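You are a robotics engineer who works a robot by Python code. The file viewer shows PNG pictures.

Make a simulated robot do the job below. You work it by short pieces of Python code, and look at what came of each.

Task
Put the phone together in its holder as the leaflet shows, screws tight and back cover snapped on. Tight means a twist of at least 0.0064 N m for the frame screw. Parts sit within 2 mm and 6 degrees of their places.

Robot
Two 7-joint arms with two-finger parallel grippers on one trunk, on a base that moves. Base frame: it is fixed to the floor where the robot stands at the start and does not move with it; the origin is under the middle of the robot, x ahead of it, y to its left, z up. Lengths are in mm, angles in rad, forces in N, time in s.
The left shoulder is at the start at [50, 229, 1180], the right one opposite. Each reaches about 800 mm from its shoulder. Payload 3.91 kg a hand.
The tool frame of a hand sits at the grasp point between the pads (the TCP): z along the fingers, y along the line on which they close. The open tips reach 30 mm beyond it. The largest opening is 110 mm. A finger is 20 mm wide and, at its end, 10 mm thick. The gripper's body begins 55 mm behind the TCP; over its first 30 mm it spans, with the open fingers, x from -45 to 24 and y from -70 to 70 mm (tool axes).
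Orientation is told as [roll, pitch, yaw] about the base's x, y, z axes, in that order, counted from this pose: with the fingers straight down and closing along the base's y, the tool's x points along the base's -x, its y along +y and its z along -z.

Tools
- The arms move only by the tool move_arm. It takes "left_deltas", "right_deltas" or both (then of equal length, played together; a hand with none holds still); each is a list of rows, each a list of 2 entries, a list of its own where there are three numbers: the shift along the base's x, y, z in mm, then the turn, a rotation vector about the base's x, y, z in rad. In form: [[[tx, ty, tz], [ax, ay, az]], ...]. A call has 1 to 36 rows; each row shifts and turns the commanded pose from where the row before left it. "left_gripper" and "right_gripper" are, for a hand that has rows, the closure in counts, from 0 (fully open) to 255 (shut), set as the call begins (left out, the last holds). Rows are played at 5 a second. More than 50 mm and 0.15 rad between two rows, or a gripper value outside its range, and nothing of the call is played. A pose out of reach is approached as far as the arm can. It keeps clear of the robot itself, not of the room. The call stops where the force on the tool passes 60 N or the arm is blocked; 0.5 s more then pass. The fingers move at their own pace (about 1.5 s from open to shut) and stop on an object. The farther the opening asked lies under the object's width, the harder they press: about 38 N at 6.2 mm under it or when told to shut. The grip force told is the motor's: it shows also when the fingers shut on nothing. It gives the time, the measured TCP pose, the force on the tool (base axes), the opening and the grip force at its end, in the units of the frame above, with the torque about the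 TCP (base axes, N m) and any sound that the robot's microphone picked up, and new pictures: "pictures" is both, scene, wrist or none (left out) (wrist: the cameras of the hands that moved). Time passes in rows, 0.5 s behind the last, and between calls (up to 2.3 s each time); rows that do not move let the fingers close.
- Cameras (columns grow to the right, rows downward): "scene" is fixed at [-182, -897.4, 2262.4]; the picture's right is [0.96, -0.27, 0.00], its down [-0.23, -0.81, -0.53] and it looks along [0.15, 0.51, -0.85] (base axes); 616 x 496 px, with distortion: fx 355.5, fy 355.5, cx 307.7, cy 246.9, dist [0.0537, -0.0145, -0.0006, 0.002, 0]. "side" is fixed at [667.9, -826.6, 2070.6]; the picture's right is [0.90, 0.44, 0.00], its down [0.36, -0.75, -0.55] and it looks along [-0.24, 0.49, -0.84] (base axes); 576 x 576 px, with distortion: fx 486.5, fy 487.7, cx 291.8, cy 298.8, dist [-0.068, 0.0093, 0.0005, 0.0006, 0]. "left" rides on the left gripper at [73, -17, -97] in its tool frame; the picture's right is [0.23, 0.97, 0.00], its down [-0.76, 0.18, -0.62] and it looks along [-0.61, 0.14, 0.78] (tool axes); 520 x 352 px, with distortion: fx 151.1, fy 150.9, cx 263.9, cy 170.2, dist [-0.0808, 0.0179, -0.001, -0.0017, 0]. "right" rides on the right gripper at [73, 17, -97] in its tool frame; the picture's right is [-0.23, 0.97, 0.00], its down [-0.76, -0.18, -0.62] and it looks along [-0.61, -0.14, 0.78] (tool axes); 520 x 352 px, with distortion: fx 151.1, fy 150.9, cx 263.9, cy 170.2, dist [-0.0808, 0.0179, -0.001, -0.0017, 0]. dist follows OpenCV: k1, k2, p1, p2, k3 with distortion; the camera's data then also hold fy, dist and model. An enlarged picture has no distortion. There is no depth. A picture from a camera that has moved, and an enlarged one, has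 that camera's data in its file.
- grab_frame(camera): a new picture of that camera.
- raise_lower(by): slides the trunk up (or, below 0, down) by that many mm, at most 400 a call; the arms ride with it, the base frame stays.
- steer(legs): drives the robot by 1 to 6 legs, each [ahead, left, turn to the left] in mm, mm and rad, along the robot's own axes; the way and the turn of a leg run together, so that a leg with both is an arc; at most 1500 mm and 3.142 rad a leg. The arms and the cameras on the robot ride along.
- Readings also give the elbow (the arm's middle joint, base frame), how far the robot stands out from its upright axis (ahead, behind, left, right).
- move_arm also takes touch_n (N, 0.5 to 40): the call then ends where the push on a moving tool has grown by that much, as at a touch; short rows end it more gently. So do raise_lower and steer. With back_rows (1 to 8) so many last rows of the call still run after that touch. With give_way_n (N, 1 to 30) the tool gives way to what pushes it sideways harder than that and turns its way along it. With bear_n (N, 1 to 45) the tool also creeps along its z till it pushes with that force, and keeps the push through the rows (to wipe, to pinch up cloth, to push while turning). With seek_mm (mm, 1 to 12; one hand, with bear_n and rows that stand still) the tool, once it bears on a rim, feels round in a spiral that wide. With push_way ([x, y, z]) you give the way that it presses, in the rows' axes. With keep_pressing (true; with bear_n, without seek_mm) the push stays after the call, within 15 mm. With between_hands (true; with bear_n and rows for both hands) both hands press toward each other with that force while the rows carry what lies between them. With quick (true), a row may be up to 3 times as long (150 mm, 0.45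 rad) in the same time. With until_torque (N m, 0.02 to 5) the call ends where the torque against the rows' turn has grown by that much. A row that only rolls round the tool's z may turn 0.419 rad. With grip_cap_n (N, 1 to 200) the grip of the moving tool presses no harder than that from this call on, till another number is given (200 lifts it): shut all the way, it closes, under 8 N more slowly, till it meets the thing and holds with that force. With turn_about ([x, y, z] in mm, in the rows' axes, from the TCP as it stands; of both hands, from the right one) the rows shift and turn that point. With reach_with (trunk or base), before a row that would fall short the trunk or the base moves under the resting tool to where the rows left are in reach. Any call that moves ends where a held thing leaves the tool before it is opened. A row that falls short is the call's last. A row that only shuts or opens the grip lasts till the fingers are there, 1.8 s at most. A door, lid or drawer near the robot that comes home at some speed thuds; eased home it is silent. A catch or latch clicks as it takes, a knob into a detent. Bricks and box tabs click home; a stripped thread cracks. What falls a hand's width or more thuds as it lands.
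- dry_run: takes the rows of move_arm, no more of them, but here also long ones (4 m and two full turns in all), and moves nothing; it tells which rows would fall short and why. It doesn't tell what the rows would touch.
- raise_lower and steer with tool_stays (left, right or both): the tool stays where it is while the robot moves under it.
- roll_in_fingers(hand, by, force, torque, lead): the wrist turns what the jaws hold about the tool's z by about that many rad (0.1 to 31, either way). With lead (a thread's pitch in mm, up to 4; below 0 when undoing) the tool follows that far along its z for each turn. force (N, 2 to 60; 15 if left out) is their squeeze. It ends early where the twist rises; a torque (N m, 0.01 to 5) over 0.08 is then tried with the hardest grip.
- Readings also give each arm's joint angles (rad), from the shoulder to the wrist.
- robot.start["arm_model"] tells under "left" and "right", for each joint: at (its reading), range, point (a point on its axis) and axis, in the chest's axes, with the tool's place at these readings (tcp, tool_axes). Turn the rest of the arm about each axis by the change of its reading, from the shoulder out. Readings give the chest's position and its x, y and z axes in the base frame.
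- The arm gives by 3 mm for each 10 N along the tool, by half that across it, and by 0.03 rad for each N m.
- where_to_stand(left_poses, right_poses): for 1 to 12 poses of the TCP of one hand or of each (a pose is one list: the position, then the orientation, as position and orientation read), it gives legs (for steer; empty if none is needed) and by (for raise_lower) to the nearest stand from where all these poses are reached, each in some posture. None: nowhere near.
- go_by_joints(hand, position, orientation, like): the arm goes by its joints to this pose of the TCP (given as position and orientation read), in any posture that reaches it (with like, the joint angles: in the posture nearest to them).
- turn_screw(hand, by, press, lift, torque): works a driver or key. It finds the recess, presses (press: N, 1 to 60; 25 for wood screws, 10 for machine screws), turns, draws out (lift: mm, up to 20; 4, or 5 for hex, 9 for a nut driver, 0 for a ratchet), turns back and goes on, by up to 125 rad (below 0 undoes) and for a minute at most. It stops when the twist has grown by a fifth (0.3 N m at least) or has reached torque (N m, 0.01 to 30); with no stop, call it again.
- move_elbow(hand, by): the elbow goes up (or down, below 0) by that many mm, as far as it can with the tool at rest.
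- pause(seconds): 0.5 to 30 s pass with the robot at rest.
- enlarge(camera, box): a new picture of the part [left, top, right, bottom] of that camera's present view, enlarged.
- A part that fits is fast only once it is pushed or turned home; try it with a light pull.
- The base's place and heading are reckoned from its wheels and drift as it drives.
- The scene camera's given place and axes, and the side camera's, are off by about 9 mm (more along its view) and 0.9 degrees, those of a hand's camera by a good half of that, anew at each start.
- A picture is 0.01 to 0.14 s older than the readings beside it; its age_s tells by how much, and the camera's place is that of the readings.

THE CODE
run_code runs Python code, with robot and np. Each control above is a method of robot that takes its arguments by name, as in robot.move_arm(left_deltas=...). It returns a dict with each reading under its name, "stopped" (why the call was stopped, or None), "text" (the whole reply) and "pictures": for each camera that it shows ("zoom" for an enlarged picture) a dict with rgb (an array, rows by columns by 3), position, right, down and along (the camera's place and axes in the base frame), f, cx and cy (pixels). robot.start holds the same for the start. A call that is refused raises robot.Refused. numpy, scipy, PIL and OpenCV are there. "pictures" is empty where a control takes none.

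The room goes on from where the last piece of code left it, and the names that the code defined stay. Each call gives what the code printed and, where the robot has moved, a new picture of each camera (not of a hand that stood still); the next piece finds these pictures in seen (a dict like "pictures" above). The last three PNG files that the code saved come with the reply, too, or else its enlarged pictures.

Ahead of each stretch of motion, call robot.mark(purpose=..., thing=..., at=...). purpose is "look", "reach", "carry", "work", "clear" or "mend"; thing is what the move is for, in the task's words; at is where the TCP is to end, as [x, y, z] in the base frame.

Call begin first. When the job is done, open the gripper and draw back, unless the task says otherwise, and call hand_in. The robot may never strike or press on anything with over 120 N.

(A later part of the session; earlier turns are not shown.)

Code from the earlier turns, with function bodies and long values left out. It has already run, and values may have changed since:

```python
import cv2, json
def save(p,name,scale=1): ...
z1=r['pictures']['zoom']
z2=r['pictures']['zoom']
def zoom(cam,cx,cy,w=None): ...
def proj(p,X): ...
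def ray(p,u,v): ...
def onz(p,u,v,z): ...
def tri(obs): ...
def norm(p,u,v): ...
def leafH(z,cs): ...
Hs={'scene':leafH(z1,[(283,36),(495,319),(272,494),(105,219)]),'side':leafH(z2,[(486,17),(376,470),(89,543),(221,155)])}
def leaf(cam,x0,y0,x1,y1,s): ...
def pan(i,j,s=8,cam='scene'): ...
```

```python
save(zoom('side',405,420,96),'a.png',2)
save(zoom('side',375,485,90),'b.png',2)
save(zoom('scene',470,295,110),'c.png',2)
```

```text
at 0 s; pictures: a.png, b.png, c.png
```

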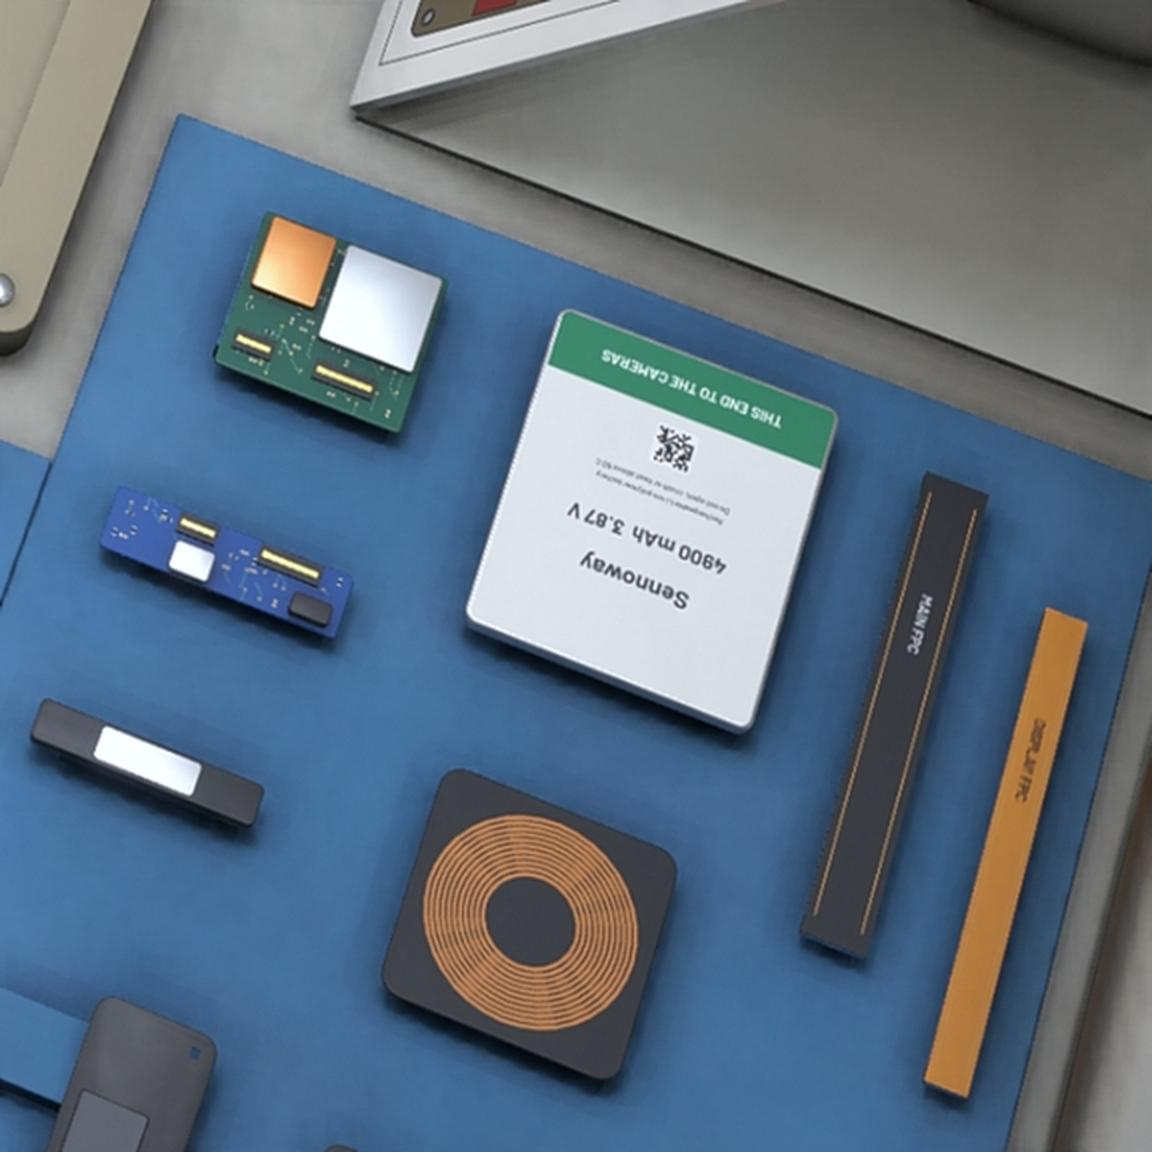

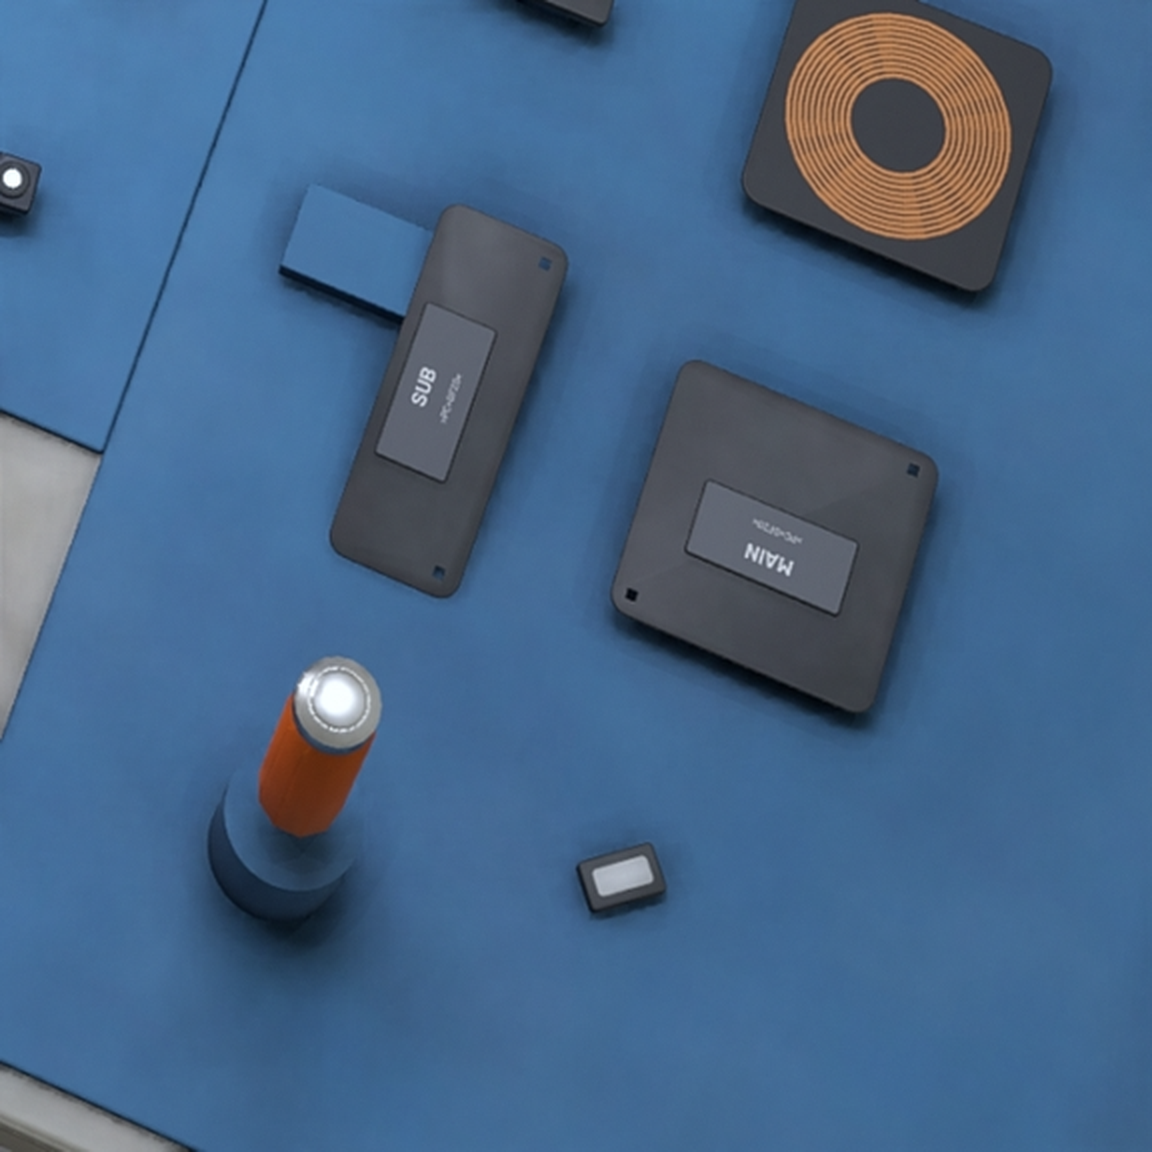

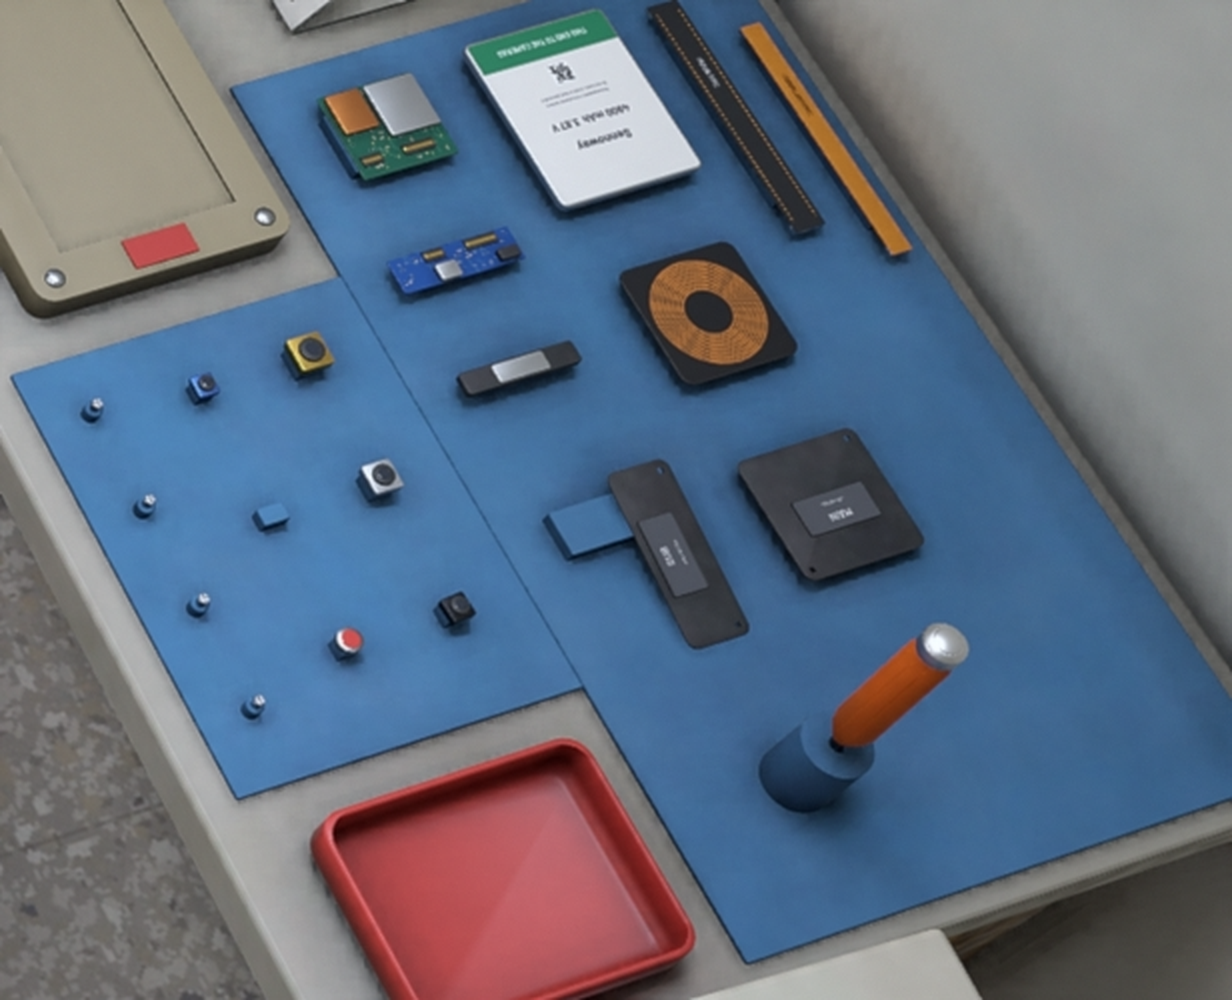

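```python
from scipy.spatial.transform import Rotation as Ro
from scipy.optimize import least_squares
np.set_printoptions(precision=2,suppress=True,linewidth=160)
SZ={'scene':(616,496),'side':(576,576),'left':(520,352),'right':(520,352)}
def mosaic(cam,box,k=6):
    W,H=SZ[cam];w=int(W/k);h=int(H/k)
    zs=[]
    nx=max(1,int(np.ceil((box[2]-box[0]-w)/(w*0.85)))+1);ny=max(1,int(np.ceil((box[3]-box[1]-h)/(h*0.85)))+1)
    xs=np.linspace(box[0],box[2]-w,nx) if nx>1 else [(box[0]+box[2]-w)/2]
    ys=np.linspace(box[1],box[3]-h,ny) if ny>1 else [(box[1]+box[3]-h)/2]
    for x in xs:
        for y in ys:
            x_=int(np.clip(x,0,W-w));y_=int(np.clip(y,0,H-h))
            zs.append(robot.enlarge(camera=cam,box=[x_,y_,x_+w,y_+h])['pictures']['zoom'])
    f=float(robot.start['pictures'][cam]['f']*k)
    lo=np.min([norm(z,0,0) for z in zs],0);hi=np.max([norm(z,z['rgb'].shape[1]-1,z['rgb'].shape[0]-1) for z in zs],0)
    cx,cy=-lo*f;Wd,Hd=((hi-lo)*f).astype(int)
    acc=np.zeros((Hd,Wd,3),np.float32);ws=np.zeros((Hd,Wd),np.float32)
    for z in zs:
        s=f/z['f'];M=np.array([[s,0,cx-s*z['cx']],[0,s,cy-s*z['cy']]])
        hh,ww=z['rgb'].shape[:2]
        wt=np.minimum.outer(np.minimum(np.arange(hh),np.arange(hh)[::-1]),np.minimum(np.arange(ww),np.arange(ww)[::-1])).astype(np.float32)
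        wt=np.clip(wt-1,0,25)
        a=cv2.warpAffine(z['rgb'].astype(np.float32),M,(int(Wd),int(Hd)),flags=cv2.INTER_CUBIC,borderMode=cv2.BORDER_REPLICATE);b=cv2.warpAffine(wt,M,(int(Wd),int(Hd)))
        acc+=a*b[...,None];ws+=b
    out={kk:zs[0][kk] for kk in('position','right','down','along')}
    out.update(rgb=np.clip(acc/np.maximum(ws,1e-6)[...,None],0,255).astype(np.uint8),f=f,cx=float(cx),cy=float(cy),cam=cam)
    return out
S0=mosaic('side',[265,235,480,572]);C0=mosaic('scene',[362,180,540,355])
print(S0['rgb'].shape,C0['rgb'].shape)
save(S0,'a.png');save(C0,'b.png')
print(repr(robot.start['right_position']),repr(robot.start['right_joint angles']),repr(robot.start['right_orientation']))
```

```text
(2073, 1338, 3) (1043, 1043, 3)
[319.3, -358.1, 1089.0] [0.888, 1.398, -0.464, 2.189, -1.403, 1.984, -2.379] [0.0, -0.001, 0.0]
at 0 s; pictures: b.png
```

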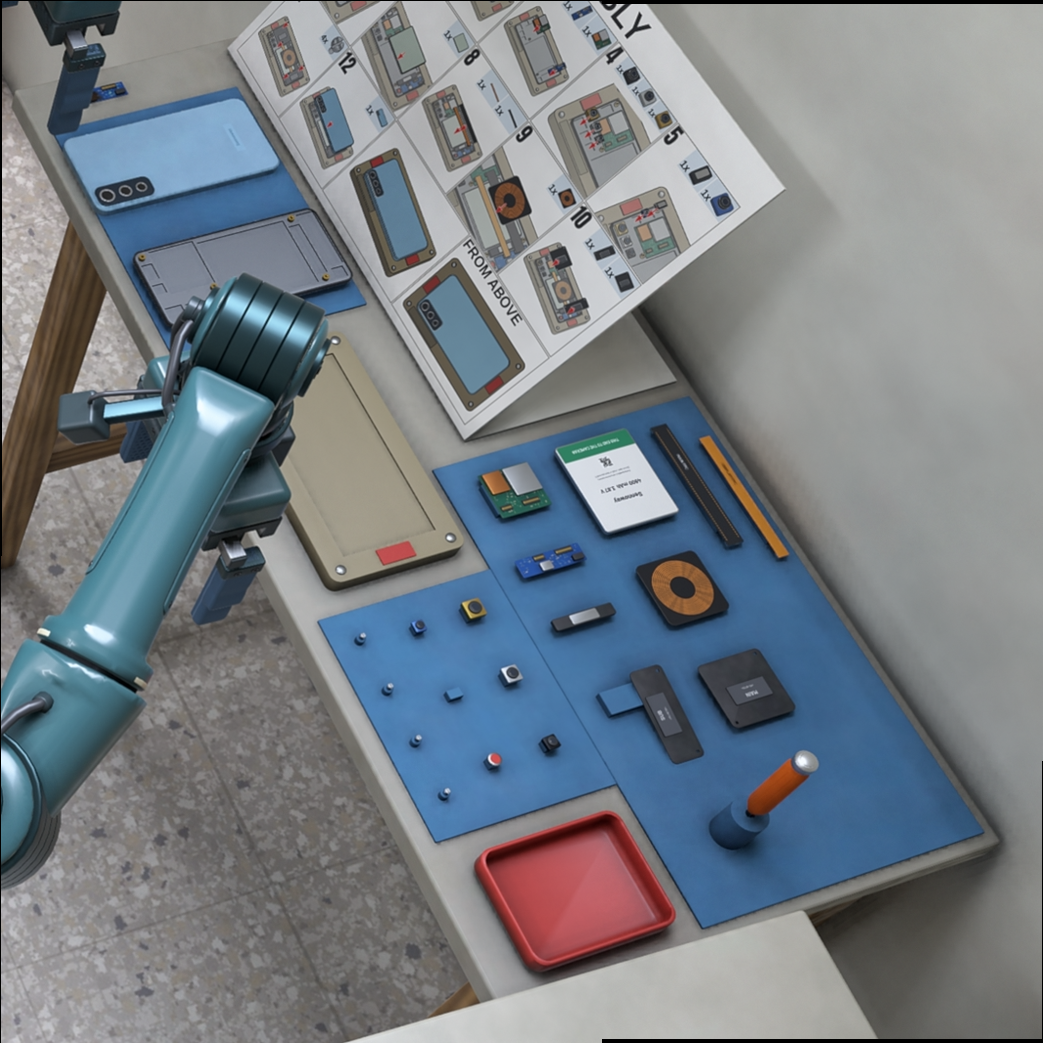

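```python
R0=mosaic('right',[200,110,490,235]);L0=mosaic('left',[10,95,320,210])
print(R0['rgb'].shape,L0['rgb'].shape)
CAL={c:np.zeros(6) for c in SZ}
def cal(p,c=None):
    c=CAL[p['cam']] if c is None else c
    R=np.stack([p['right'],p['down'],p['along']],1)
    U,_,Vt=np.linalg.svd(R);R=U@Vt
    R2=R@Ro.from_rotvec(c[3:6]).as_matrix()
    q=dict(p);q.update(position=p['position']+R@c[:3],right=R2[:,0],down=R2[:,1],along=R2[:,2])
    return q
def ortho(p,x0,x1,y0,y1,z,s,raw=False):
    # picture: right = -y, up = +x
    q=p if raw else cal(p)
    W=int((y1-y0)*s);H=int((x1-x0)*s)
    ys=y1-np.arange(W)/s;xs=x1-np.arange(H)/s
    X,Y=np.meshgrid(xs,ys,indexing='ij')
    uv=proj(q,np.stack([X.ravel(),Y.ravel(),np.full(X.size,z)],1)).reshape(H,W,2).astype(np.float32)
    return cv2.remap(p['rgb'],uv[...,0],uv[...,1],cv2.INTER_CUBIC)
def grid(im,x0,x1,y0,y1,s,step=50,lines=False):
    im=im.copy()
    for x in np.arange(np.ceil(x0/step)*step,x1,step):
        v=int(round((x1-x)*s));cv2.line(im,(0,v),(im.shape[1] if lines else 8,v),(255,255,0),1);cv2.putText(im,'%g'%x,(10,v+4),0,0.4,(255,255,0),1)
    for y in np.arange(np.ceil(y0/step)*step,y1,step):
        u=int(round((y1-y)*s));cv2.line(im,(u,0),(u,im.shape[0] if lines else 8),(255,255,0),1);cv2.putText(im,'%g'%y,(u-14,20),0,0.4,(255,255,0),1)
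    return im
B=(430,880,-640,240)
save(np.vstack([grid(ortho(p,*B,800,1.4),*B,1.4) for p in (S0,C0)]),'a.png')
save(np.vstack([grid(ortho(p,*B,800,1.4),*B,1.4) for p in (R0,L0)]),'b.png')
```

```text
(848, 1893, 3) (776, 1987, 3)
at 0 s; pictures: a.png, b.png
```

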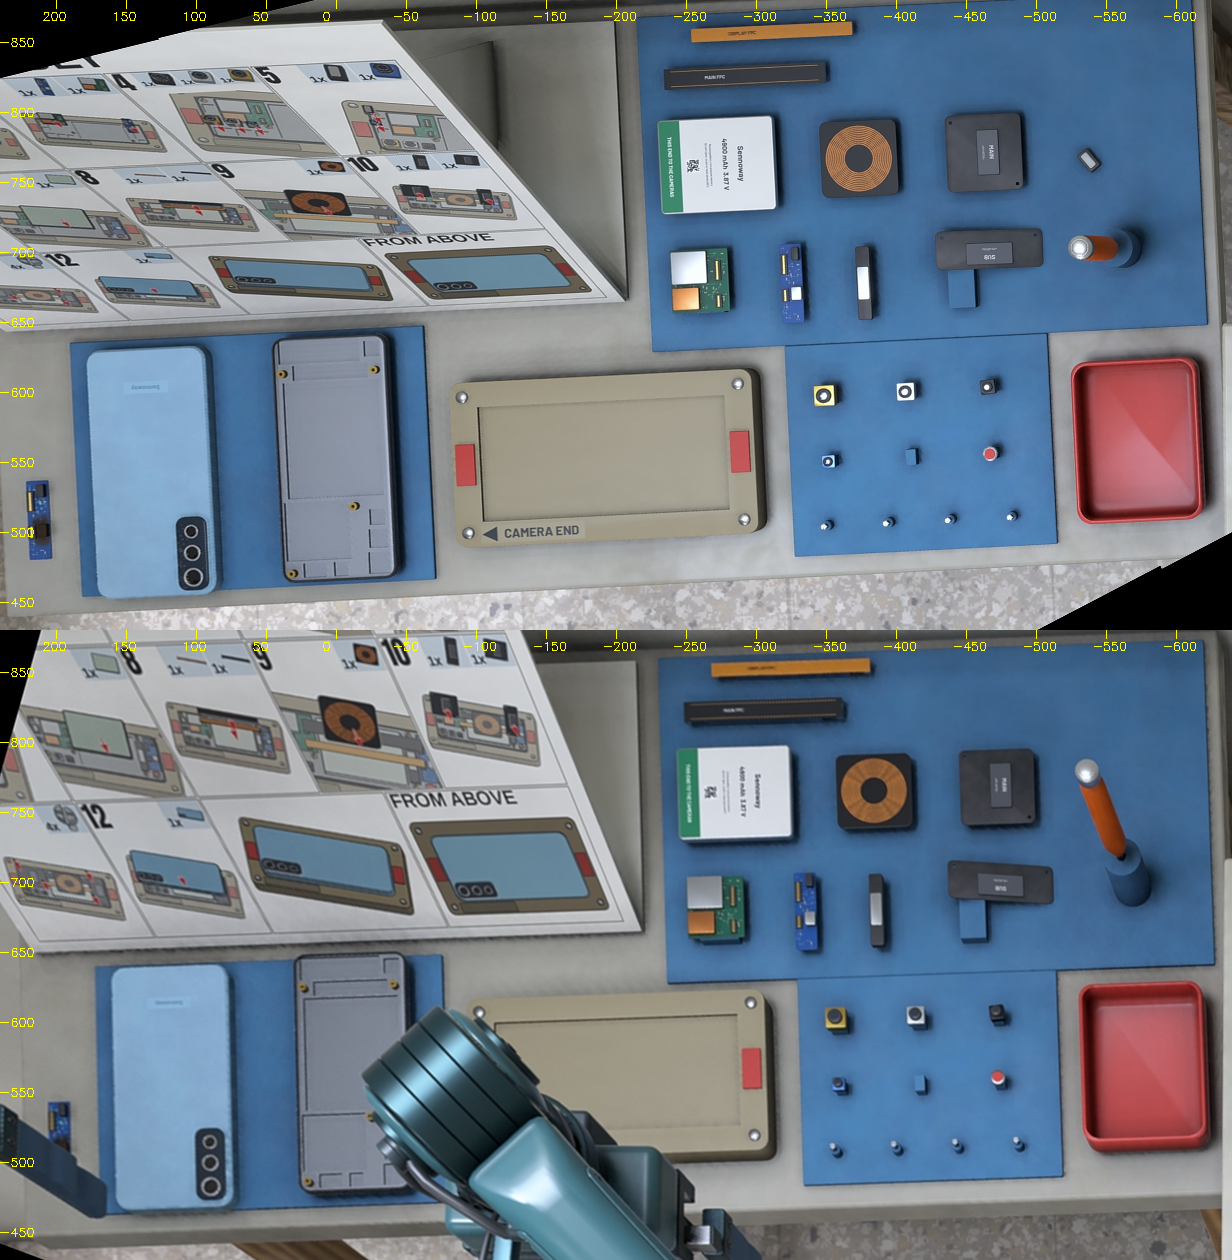

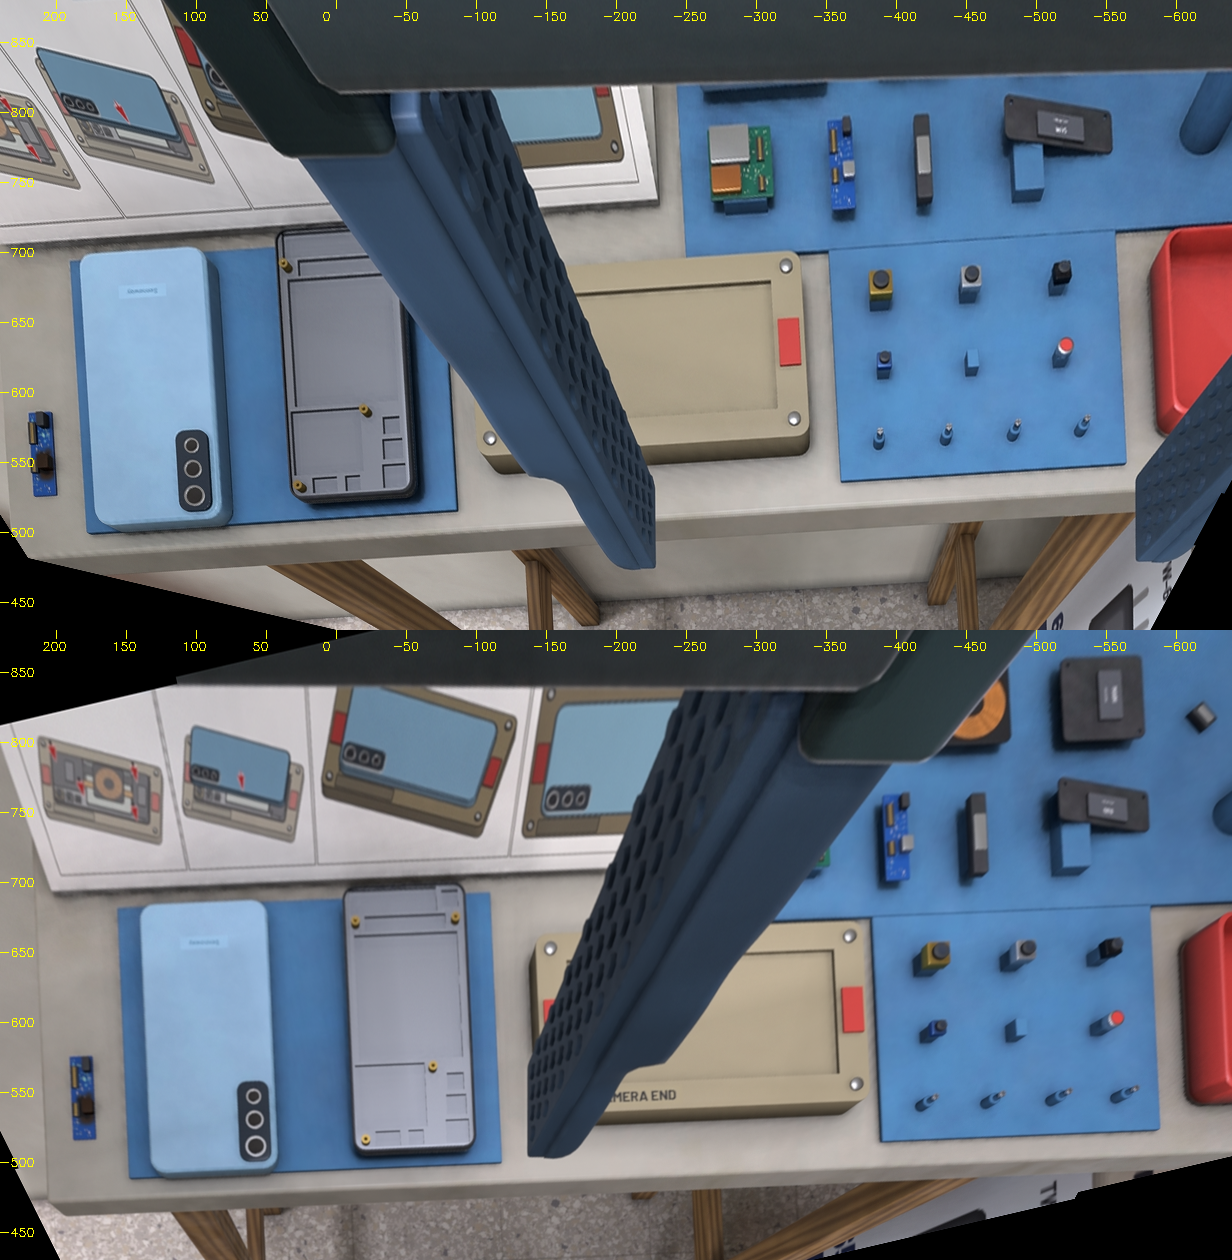

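```python
PICS={'S0':S0,'C0':C0,'R0':R0,'L0':L0}
OBS={}  # (point,pic)->uv
def addo(pic,d,B,z,s,raw=False):
    p=PICS[pic];q=p if raw else cal(p)
    for k,(u,v) in d.items():
        OBS[(k,pic)]=proj(q,[B[1]-v/s,B[3]-u/s,z])[0]
addo('S0',dict(sNL=(795,556),sNR=(1057,543),sFL=(785,346),sFR=(1048,333),bNL=(652,351),bNR=(1207,324),lNL=(82,596),lNR=(436,578),lFR=(424,326),lFL=(70,343),hFL=(461,397),hNL=(468,533),hFR=(738,384),hNR=(744,519),b1=(292,573),b2=(354,506),b3=(282,374),b4=(374,369),mot=(990,453),le1=(194,577),le3=(190,531),drv=(1079,247)),B,800,1.4)
addo('C0',dict(sNL=(804,555),sNR=(1063,546),sFL=(797,350),sFR=(1056,341),bNL=(667,353),bNR=(1215,334),lFL=(95,338),lFR=(443,325),hFL=(479,383),hFR=(751,372),hNR=(754,505),b1=(309,552),b3=(303,357),b4=(394,355),mot=(998,448),le1=(209,556),le3=(209,512),drv=(1087,141)),B,800,1.4)
addo('R0',dict(sNL=(840,481),sNR=(1126,463),sFL=(829,250),sFR=(1115,231),bNL=(686,256),lNL=(87,533),lNR=(458,511),lFL=(70,262),hNL=(489,438),hFR=(785,266),hNR=(794,419),b1=(299,486),b2=(365,410),b3=(286,265),mot=(1066,345),le1=(194,495),le3=(191,445)),B,800,1.4)
addo('L0',dict(sNL=(880,511),sNR=(1159,499),sFL=(872,288),sFR=(1150,276),lNL=(129,548),lNR=(501,533),lFL=(118,278),lFR=(490,263),hFL=(550,318),hFR=(849,306),hNR=(856,453),b1=(365,509),b2=(432,436),b3=(355,291),b4=(455,287),mot=(1116,388),le1=(255,516),le3=(253,466)),B,800,1.4)
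PT={};DP={}
LEVEL=['sNL','sNR','sFL','sFR','bNL','bNR','lNL','lNR','lFL','lFR']
def cal(p,c=None):
    c=CAL[p['cam']]+p.get('dp',0) if c is None else c
    R=np.stack([p['right'],p['down'],p['along']],1)
    U,_,Vt=np.linalg.svd(R);R=U@Vt
    R2=R@Ro.from_rotvec(c[3:6]).as_matrix()
    q=dict(p);q.update(position=p['position']+R@c[:3],right=R2[:,0],down=R2[:,1],along=R2[:,2])
    return q
def bundle(sig=0.7,verbose=True):
    names=sorted({k for k,_ in OBS if sum(1 for kk,_ in OBS if kk==k)>1});cams=list(SZ)
    hp=[n for n in PICS if PICS[n]['cam'] in('left','right') and any(pp==n for _,pp in OBS)]
    X0=[tri([(cal(PICS[pp]),*OBS[(k,pp)]) for kk,pp in OBS if kk==k])[0] for k in names]
    x0=np.concatenate([CAL[c] for c in cams]+[PICS[n].get('dp',np.zeros(6)) for n in hp]+X0)
    o=24+6*len(hp)
    by={pp:([names.index(k) for k,q in OBS if q==pp and k in names],np.array([OBS[(k,q)] for k,q in OBS if q==pp and k in names])) for pp in PICS if any(q==pp for _,q in OBS)}
    def res(x,det=False):
        X=x[o:].reshape(-1,3);r=[];D={}
        for pp,(idx,uv) in by.items():
            p=PICS[pp];c=x[6*cams.index(p['cam']):][:6].copy()
            if pp in hp: c+=x[24+6*hp.index(pp):][:6]
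            e=proj(cal(p,c),X[idx])-uv;r.append(e.ravel()/sig);D[pp]={names[i]:ee for i,ee in zip(idx,e)}
        if det: return D
        for i,c in enumerate(cams):
            s=np.array([6,6,9,.01,.01,.01])*(0.55 if c in('left','right') else 1)
            r.append(x[6*i:6*i+6]/s)
        for i,n in enumerate(hp): r.append(x[24+6*i:30+6*i]/np.array([.5,.5,.5,.001,.001,.001]))
        zz=np.array([X[names.index(k),2] for k in LEVEL if k in names]);r.append((zz-zz.mean())/0.15)
        for ex in EXTRA: r.append(np.atleast_1d(ex(lambda k:X[names.index(k)],{c:x[6*i:6*i+6] for i,c in enumerate(cams)})))
        return np.concatenate(r)
    s=least_squares(res,x0,x_scale='jac',loss='soft_l1',f_scale=2)
    for i,c in enumerate(cams): CAL[c]=s.x[6*i:6*i+6].copy()
    for i,n in enumerate(hp): PICS[n]['dp']=s.x[24+6*i:30+6*i].copy()
    for k,X in zip(names,s.x[o:].reshape(-1,3)): PT[k]=X
    D=res(s.x,True)
    if verbose:
        for c in cams: print(c,CAL[c][:3],np.degrees(CAL[c][3:]))
        for n in hp: print(' ',n,PICS[n]['dp'][:3],np.degrees(PICS[n]['dp'][3:]))
        for pp in D: print(pp,'rms %.2f'%np.sqrt(np.mean(np.square(list(D[pp].values())))),{k:np.round(e,1).tolist() for k,e in D[pp].items() if np.abs(e).max()>1.8})
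    return s
EXTRA=[]
s=bundle()
for k in PT: print(k,PT[k])
```

```text
scene [0.56 1.5  2.75] [-0.15  0.92 -0.98]
side [ 8.15  0.47 -2.36] [-0.5  -0.24  0.37]
left [-1.37  1.77  0.19] [ 0.13  0.1  -0.14]
right [-0.28 -3.87 -4.6 ] [0.75 0.06 0.67]
  R0 [-0.01 -0.08 -0.04] [0.02 0.   0.02]
  L0 [-0.03  0.04  0.  ] [ 0.  0. -0.]
S0 rms 0.40 {}
C0 rms 0.46 {}
R0 rms 0.49 {'bNL': [0.3, -1.9]}
L0 rms 0.37 {}
b1 [487.52 -20.72 854.35]
b2 [533.13 -62.6  854.32]
b3 [623.2  -14.37 853.89]
b4 [626.07 -76.52 854.19]
bNL [ 637.5  -258.24  839.85]
bNR [ 654.75 -640.15  839.79]
drv [ 704.89 -579.88  965.68]
hFL [ 606.76 -135.64  854.68]
hFR [ 615.3  -322.61  854.21]
hNL [ 514.3  -139.61  854.72]
hNR [ 523.   -326.77  854.76]
lFL [644.03 139.63 839.79]
lFR [ 655.14 -101.77  839.76]
lNL [470.08 132.36 839.81]
lNR [ 480.82 -109.41  839.68]
le1 [484.79  48.19 851.51]
le3 [516.12  49.82 851.35]
mot [ 566.92 -493.24  851.43]
sFL [ 640.34 -349.3   839.8 ]
sFR [ 648.74 -529.95  839.72]
sNL [ 495.54 -355.34  839.73]
sNR [ 503.69 -536.1   839.84]
at 0 s; pictures: none, as the robot has not moved
```

```python
B=(460,880,-660,-100)
save(grid(ortho(S0,*B,850,2.3),*B,2.3),'a.png')
B=(450,680,-350,160)
save(grid(ortho(S0,*B,853,2.6),*B,2.6),'b.png')
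def crop(p,X,half,k):
    uv=proj(cal(p),X)[0];M=np.array([[k,0,-k*(uv[0]-half)],[0,k,-k*(uv[1]-half)]])
    return cv2.warpAffine(p['rgb'],M,(int(2*half*k),int(2*half*k)),flags=cv2.INTER_CUBIC)
save(np.vstack([np.hstack([crop(R0,[570,-380,848],110,3),crop(R0,[570,-480,848],110,3)]),np.hstack([crop(R0,[690,-300,848],110,3),crop(R0,[700,-460,848],110,3)])]),'c.png')
```

```text
at 0 s; pictures: a.png, b.png, c.png
```

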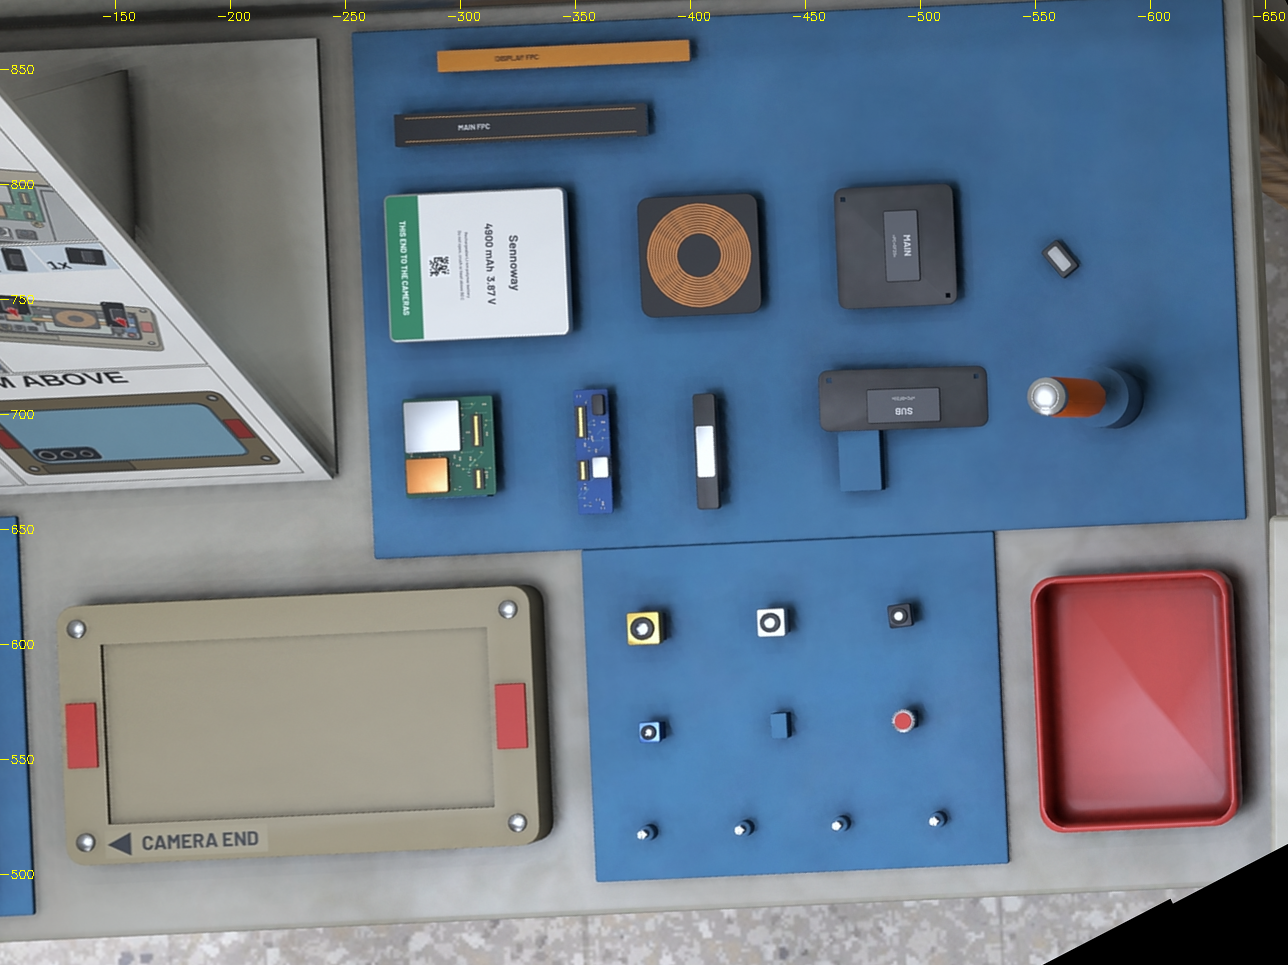

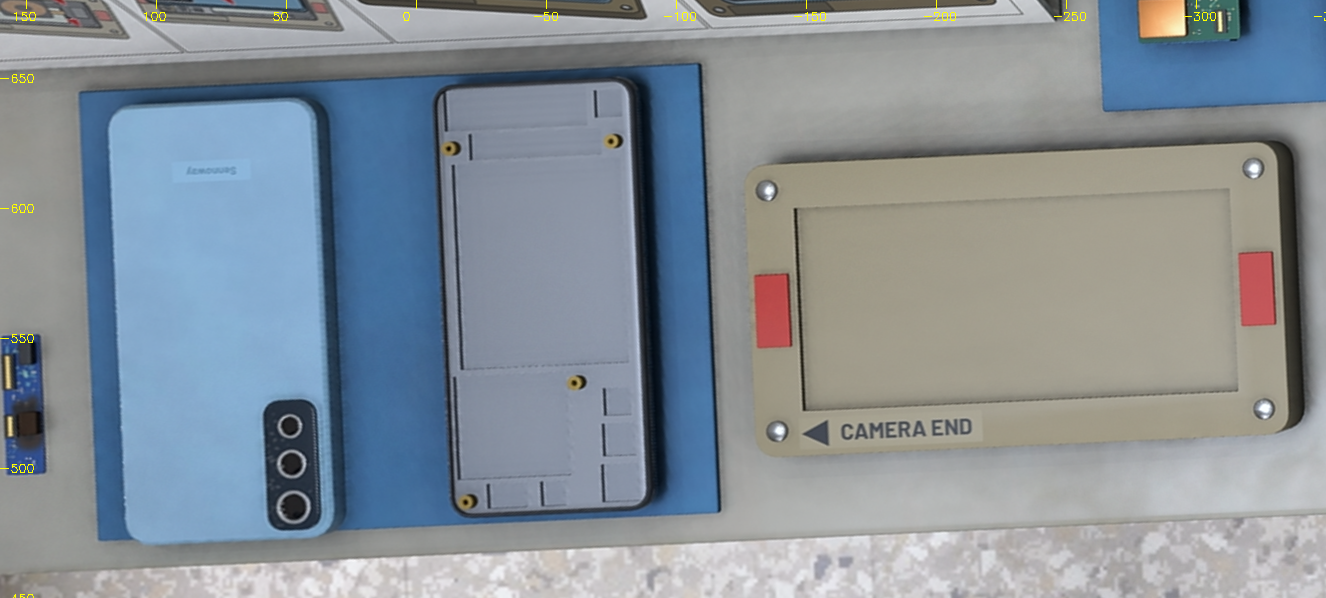

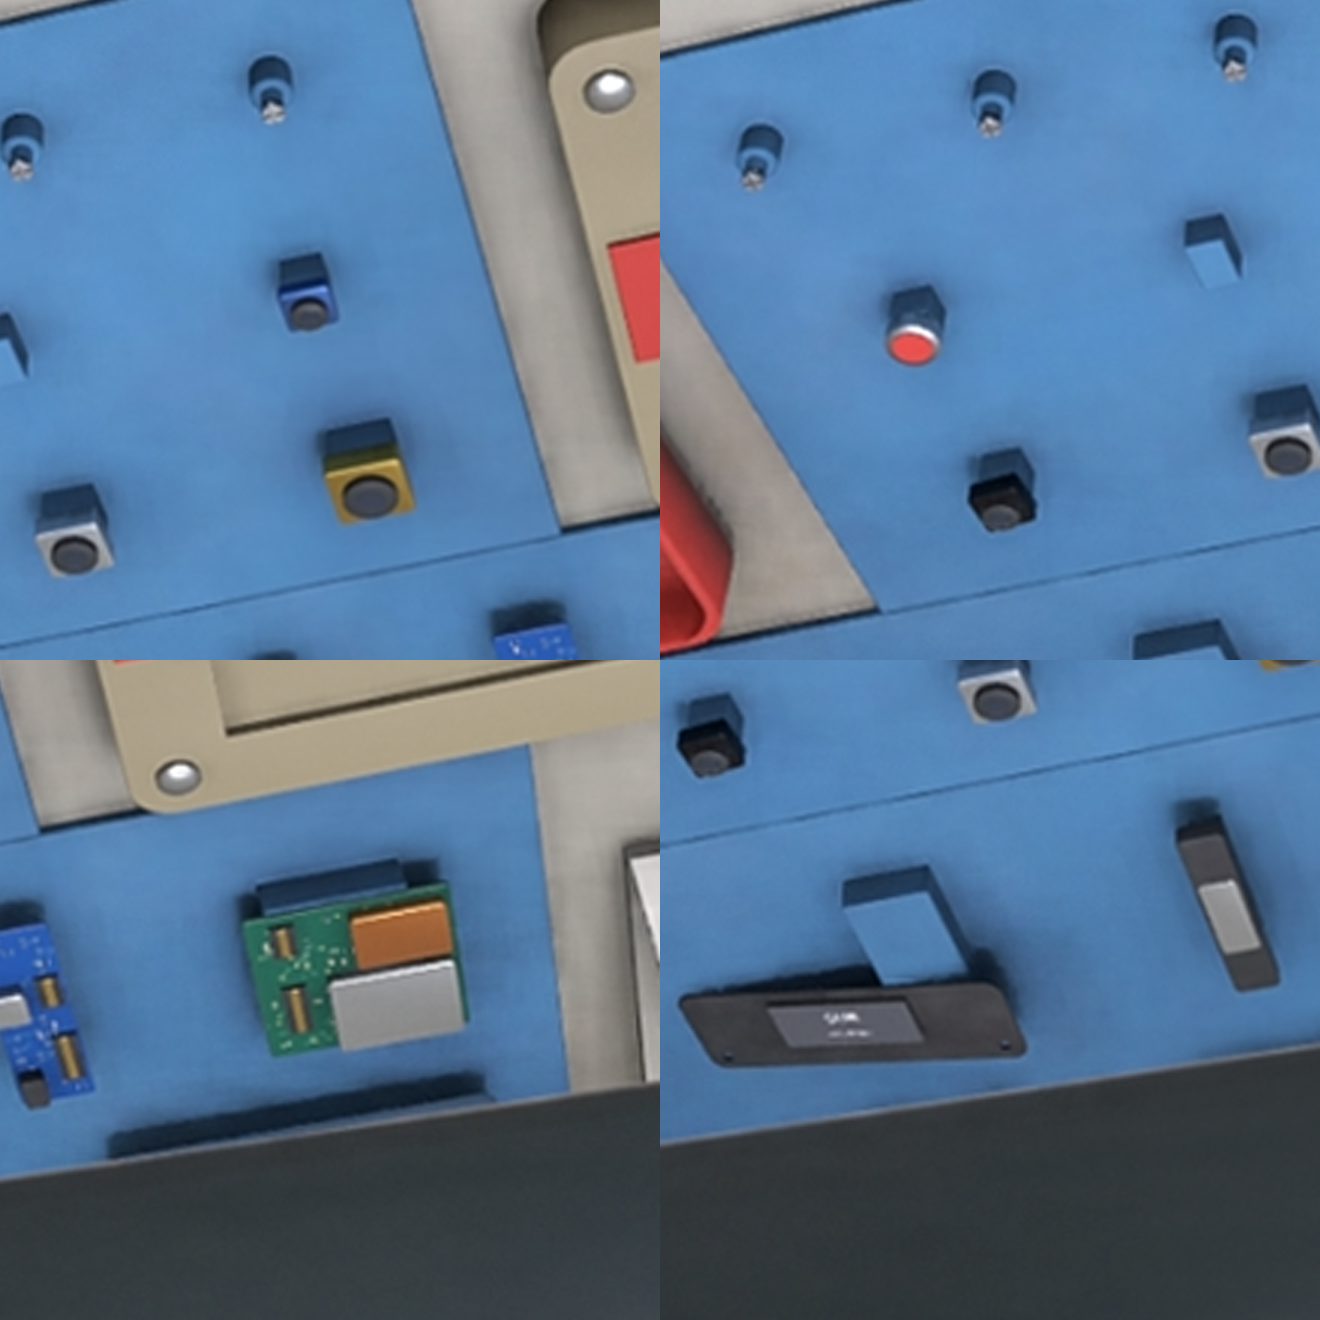

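```python
AM=robot.start['arm_model']
def fk(hand,q,full=False):
    m=AM[hand];R=np.eye(3);t=np.zeros(3);P=[]
    for i in range(7):
        a=np.array(m['axis'][i]);a=a/np.linalg.norm(a);p=np.array(m['point'][i])
        P.append(R@p+t)
        Ri=Ro.from_rotvec(a*(q[i]-m['at'][i])).as_matrix()
        t=t+R@(p-Ri@p);R=R@Ri
    T=R@np.array(m['tcp'])+t;A=R@np.array(m['tool_axes']).T
    return (T,A,P) if full else (T,A)
R00=np.diag([-1.,1,-1])
def rot(o): return Ro.from_euler('xyz',o).as_matrix()@R00
def ik(hand,pos,o,chest,q0=None):
    m=AM[hand];rg=np.array(m['range']);q0=np.array(m['at'] if q0 is None else q0);Rt=rot(o)
    def f(q):
        T,A=fk(hand,q);return np.concatenate([T+chest-pos,200*Ro.from_matrix(A@Rt.T).as_rotvec(),0.3*(q-q0)])
    s=least_squares(f,np.clip(q0,rg[:,0]+.06,rg[:,1]-.06),bounds=(rg[:,0]+.05,rg[:,1]-.05))
    return s.x,np.linalg.norm(s.fun[:6])
h=np.pi/2
T=dict(frame=([565,-48,876],0),hold=([565,-230,885],-h),hold0=([530,-160,885],0),hold1=([530,-300,885],0),hold2=([530,-160,885],-h),hold3=([530,-300,885],-h),cover=([560,75,876],0),fpc=([855,-345,876],-h),ear=([768,-560,872],-.9),drv=([705,-580,965],0),scr=([518,-380,880],0),scr2=([523,-507,880],-h),drvh=([530,-160,990],0),drvh2=([530,-290,990],-h))
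for ch in ([220,-30,1180],[250,-30,1180],[250,-30,1230],[240,-120,1180],[240,60,1180]):
    print(ch)
    for k,(p,y) in T.items():
        q,e=ik('right',np.array(p),[0,0,y],np.array(ch));P=fk('right',q,True)[2]
        print('  ',k,'%.1f'%e,q,(P[3]+ch).round())
print(robot.where_to_stand(right_poses=[p+[0,0,y] for p,y in list(T.values())[:12]])['text'])
```

```text
[220, -30, 1180]
   frame 0.0 [ 0.83  0.29 -1.19  1.93 -2.22  1.9  -1.75] [ 498. -328.  981.]
   hold 0.0 [ 0.48  0.73 -0.69  2.19 -2.2   1.95 -0.59] [ 394. -457.  975.]
   hold0 0.0 [ 0.69  0.65 -1.04  2.26 -2.16  1.9  -1.83] [ 441. -434.  988.]
   hold1 0.0 [ 0.5   1.16 -0.79  2.31 -2.01  1.62 -2.17] [ 347. -538. 1068.]
   hold2 0.0 [ 0.62  0.62 -0.96  2.26 -2.21  1.96 -0.3 ] [ 432. -425.  973.]
   hold3 0.0 [ 0.32  1.07 -0.58  2.31 -2.06  1.73 -0.65] [ 336. -526. 1035.]
   cover 0.0 [ 0.91 -0.08 -1.3   1.58 -2.25  1.85 -1.67] [ 517. -214.  996.]
   fpc 0.0 [ 1.25  0.34 -0.99  0.48 -2.12  1.5  -1.51] [ 556. -347. 1096.]
   ear 0.0 [ 1.12  0.78 -0.9   0.61 -2.03  1.5  -2.5 ] [ 484. -466. 1091.]
   drv 35.3 [ 1.73  1.22 -1.88  1.3  -1.57  1.4  -2.95] [ 393. -544. 1193.]
   scr 0.0 [ 0.44  1.5  -0.84  2.26 -1.88  1.31 -2.37] [ 298. -567. 1153.]
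   scr2 0.0 [ 0.56  1.72 -1.04  1.97 -1.64  1.09 -1.26] [ 264. -568. 1209.]
   drvh 0.0 [ 1.08  0.67 -1.07  2.33 -1.73  1.96 -1.61] [ 499. -438. 1070.]
   drvh2 0.0 [ 0.72  1.1  -0.62  2.39 -1.7   1.93 -0.48] [ 381. -531. 1078.]
[250, -30, 1180]
   frame 0.0 [ 0.78  0.29 -1.2   2.02 -2.24  1.93 -1.68] [ 519. -330.  971.]
   hold 0.0 [ 0.41  0.76 -0.67  2.3  -2.21  1.96 -0.54] [ 407. -465.  973.]
   hold0 0.0 [ 0.64  0.67 -1.05  2.35 -2.19  1.93 -1.76] [ 460. -437.  982.]
   hold1 0.0 [ 0.43  1.24 -0.8   2.41 -2.02  1.57 -2.11] [ 360. -548. 1083.]
   hold2 0.0 [ 0.6   0.65 -1.01  2.35 -2.21  1.96 -0.22] [ 454. -432.  973.]
   hold3 0.0 [ 0.25  1.16 -0.58  2.41 -2.06  1.67 -0.59] [ 349. -539. 1054.]
   cover 0.0 [ 0.87 -0.08 -1.32  1.67 -2.27  1.88 -1.59] [ 538. -214.  986.]
   fpc 0.0 [ 1.11  0.49 -0.9   0.84 -2.16  1.6  -1.36] [ 558. -390. 1067.]
   ear 0.0 [ 0.98  0.91 -0.82  0.88 -2.    1.54 -2.4 ] [ 475. -495. 1079.]
   drv 30.1 [ 1.79  1.31 -1.94  1.4  -1.57  1.41 -2.95] [ 398. -554. 1195.]
   scr 0.0 [ 0.46  1.61 -0.94  2.35 -1.9   1.21 -2.33] [ 313. -569. 1181.]
   scr2 0.0 [ 0.62  1.81 -1.16  2.05 -1.64  1.01 -1.26] [ 275. -565. 1230.]
   drvh 0.0 [ 1.08  0.68 -1.08  2.43 -1.71  1.96 -1.51] [ 527. -440. 1070.]
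   drvh2 6.3 [ 2.02  1.3  -2.05  2.46 -1.51  1.46 -0.44] [ 395. -553. 1215.]
[250, -30, 1230]
   frame 0.0 [ 0.69  0.3  -1.24  1.95 -2.36  1.83 -1.75] [ 498. -334. 1003.]
   hold 0.0 [ 0.29  0.74 -0.69  2.22 -2.36  1.85 -0.63] [ 382. -459. 1007.]
   hold0 0.0 [ 0.54  0.68 -1.1   2.27 -2.34  1.81 -1.84] [ 437. -440. 1018.]
   hold1 0.0 [ 0.34  1.19 -0.86  2.32 -2.17  1.48 -2.14] [ 355. -542. 1114.]
   hold2 0.0 [ 0.32  0.56 -0.87  2.27 -2.49  1.96 -0.45] [ 397. -411.  977.]
   hold3 0.0 [ 0.09  1.07 -0.56  2.32 -2.23  1.61 -0.67] [ 332. -526. 1074.]
   cover 0.0 [ 0.78 -0.07 -1.35  1.6  -2.37  1.79 -1.66] [ 520. -219. 1015.]
   fpc 0.0 [ 1.07  0.44 -0.93  0.72 -2.17  1.48 -1.41] [ 558. -376. 1103.]
   ear 0.0 [ 0.94  0.85 -0.85  0.76 -2.    1.43 -2.45] [ 482. -482. 1113.]
   drv 29.4 [ 1.69  1.28 -1.98  1.37 -1.57  1.27 -2.95] [ 405. -551. 1235.]
   scr 0.0 [ 0.33  1.51 -0.95  2.26 -2.04  1.15 -2.31] [ 323. -567. 1201.]
   scr2 0.0 [ 0.48  1.71 -1.15  1.97 -1.73  0.91 -1.22] [ 295. -568. 1257.]
   drvh 0.0 [ 0.87  0.68 -1.08  2.41 -1.94  1.96 -1.62] [ 499. -439. 1074.]
   drvh2 2.5 [ 0.95  1.3  -1.13  2.46 -1.79  1.59 -0.45] [ 387. -553. 1178.]
[240, -120, 1180]
   frame 0.0 [ 0.87  0.02 -1.28  1.74 -2.26  1.89 -1.64] [ 530. -335.  984.]
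   hold 0.0 [ 0.67  0.55 -1.    2.18 -2.21  1.96 -0.29] [ 469. -496.  973.]
   hold0 0.0 [ 0.77  0.36 -1.21  2.16 -2.21  1.96 -1.61] [ 502. -441.  973.]
   hold1 0.0 [ 0.59  0.85 -0.95  2.37 -2.13  1.84 -1.9 ] [ 420. -571. 1006.]
   hold2 0.0 [ 0.77  0.36 -1.21  2.16 -2.21  1.96 -0.04] [ 502. -441.  973.]
   hold3 0.0 [ 0.43  0.76 -0.78  2.37 -2.22  1.96 -0.41] [ 402. -552.  973.]
   cover 0.0 [ 1.05 -0.35 -1.45  1.27 -2.13  1.69 -1.59] [ 538. -224. 1040.]
   fpc 0.0 [ 1.14  0.32 -0.95  0.81 -2.19  1.61 -1.22] [ 567. -432. 1067.]
   ear 0.0 [ 0.92  0.86 -0.82  1.14 -2.03  1.6  -2.13] [ 468. -575. 1063.]
   drv 0.0 [ 0.9   1.13 -0.72  1.49 -1.86  1.77 -2.93] [ 412. -624. 1102.]
   scr 0.0 [ 0.43  1.2  -0.81  2.41 -2.05  1.6  -2.08] [ 355. -633. 1071.]
   scr2 0.0 [ 0.52  1.65 -0.98  2.24 -1.81  1.16 -0.91] [ 295. -659. 1193.]
   drvh 0.0 [ 1.17  0.35 -1.22  2.23 -1.76  1.96 -1.37] [ 567. -438. 1070.]
   drvh2 0.0 [ 1.    0.83 -0.97  2.44 -1.7   1.96 -0.1 ] [ 483. -566. 1069.]
[240, 60, 1180]
   frame 0.0 [ 0.72  0.57 -1.08  2.17 -2.19  1.89 -1.83] [ 475. -323.  983.]
   hold 0.0 [ 0.35  1.12 -0.59  2.24 -2.02  1.68 -0.72] [ 355. -444. 1050.]
   hold0 0.0 [ 0.53  1.01 -0.87  2.39 -2.09  1.75 -2.  ] [ 391. -423. 1032.]
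   hold1 0.0 [ 0.47  1.57 -0.88  2.27 -1.85  1.26 -2.39] [ 309. -479. 1172.]
   hold2 0.0 [ 0.31  0.87 -0.62  2.39 -2.18  1.91 -0.53] [ 370. -399.  987.]
   hold3 0.0 [ 0.47  1.57 -0.88  2.27 -1.85  1.26 -0.82] [ 309. -479. 1172.]
   cover 0.0 [ 0.82  0.19 -1.24  1.93 -2.25  1.92 -1.66] [ 519. -208.  974.]
   fpc 0.0 [ 1.23  0.49 -0.96  0.47 -2.1   1.5  -1.66] [ 560. -300. 1098.]
   ear 12.8 [ 1.26  0.72 -0.74  0.13 -2.22  1.38 -2.87] [ 526. -362. 1121.]
   drv 71.9 [ 2.02  1.27 -2.31  1.25 -1.57  1.24 -2.95] [ 391. -461. 1214.]
   scr 0.0 [ 0.56  1.76 -1.08  2.13 -1.71  1.06 -2.69] [ 276. -477. 1220.]
   scr2 0.0 [ 0.6   1.79 -1.15  1.74 -1.46  1.02 -1.62] [ 268. -475. 1226.]
   drvh 0.5 [ 0.86  1.01 -0.79  2.46 -1.69  1.94 -1.85] [ 433. -424. 1075.]
   drvh2 0.0 [ 0.7   1.64 -0.72  2.36 -1.55  1.52 -0.82] [ 297. -479. 1195.]
legs: [[225.0, -150.0, 0.0], [0.0, 0.0, 0.524]]
by: 100.0
at 0 s; pictures: scene, side
```

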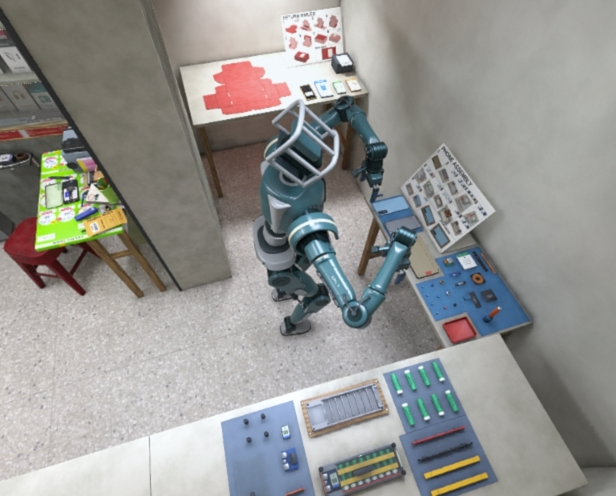

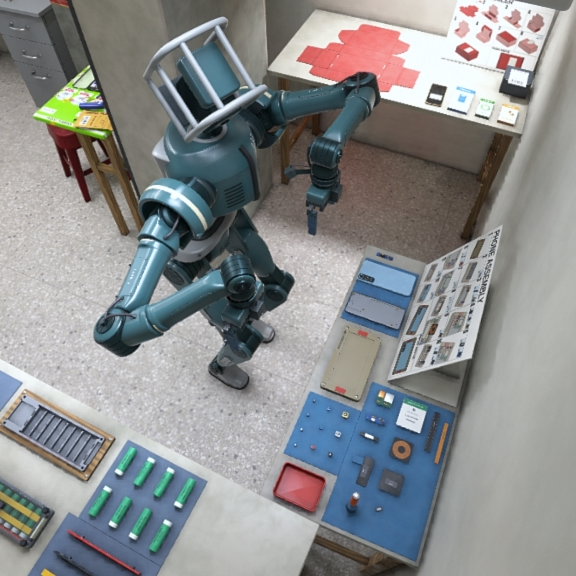

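```python
save(zoom('side',460,450,240),'a.png',2)
save(zoom('scene',470,330,260),'b.png',2)
save(zoom('side',450,150,250),'c.png',2)
```

```text
Traceback (most recent call last):
  File "code12", line 2, in <module>
    save(zoom('side',460,450,240),'a.png',2)
         ~~~~^^^^^^^^^^^^^^^^^^^^
  File "code2", line 6, in zoom
    r=robot.enlarge(camera=cam,box=[int(round(cx-w/2)),int(round(cy-h/2)),int(round(cx+w/2)),int(round(cy+h/2))])
Refused: 580 is not a number from 0 to 576
at 0 s; pictures: none, as the robot has not moved
```

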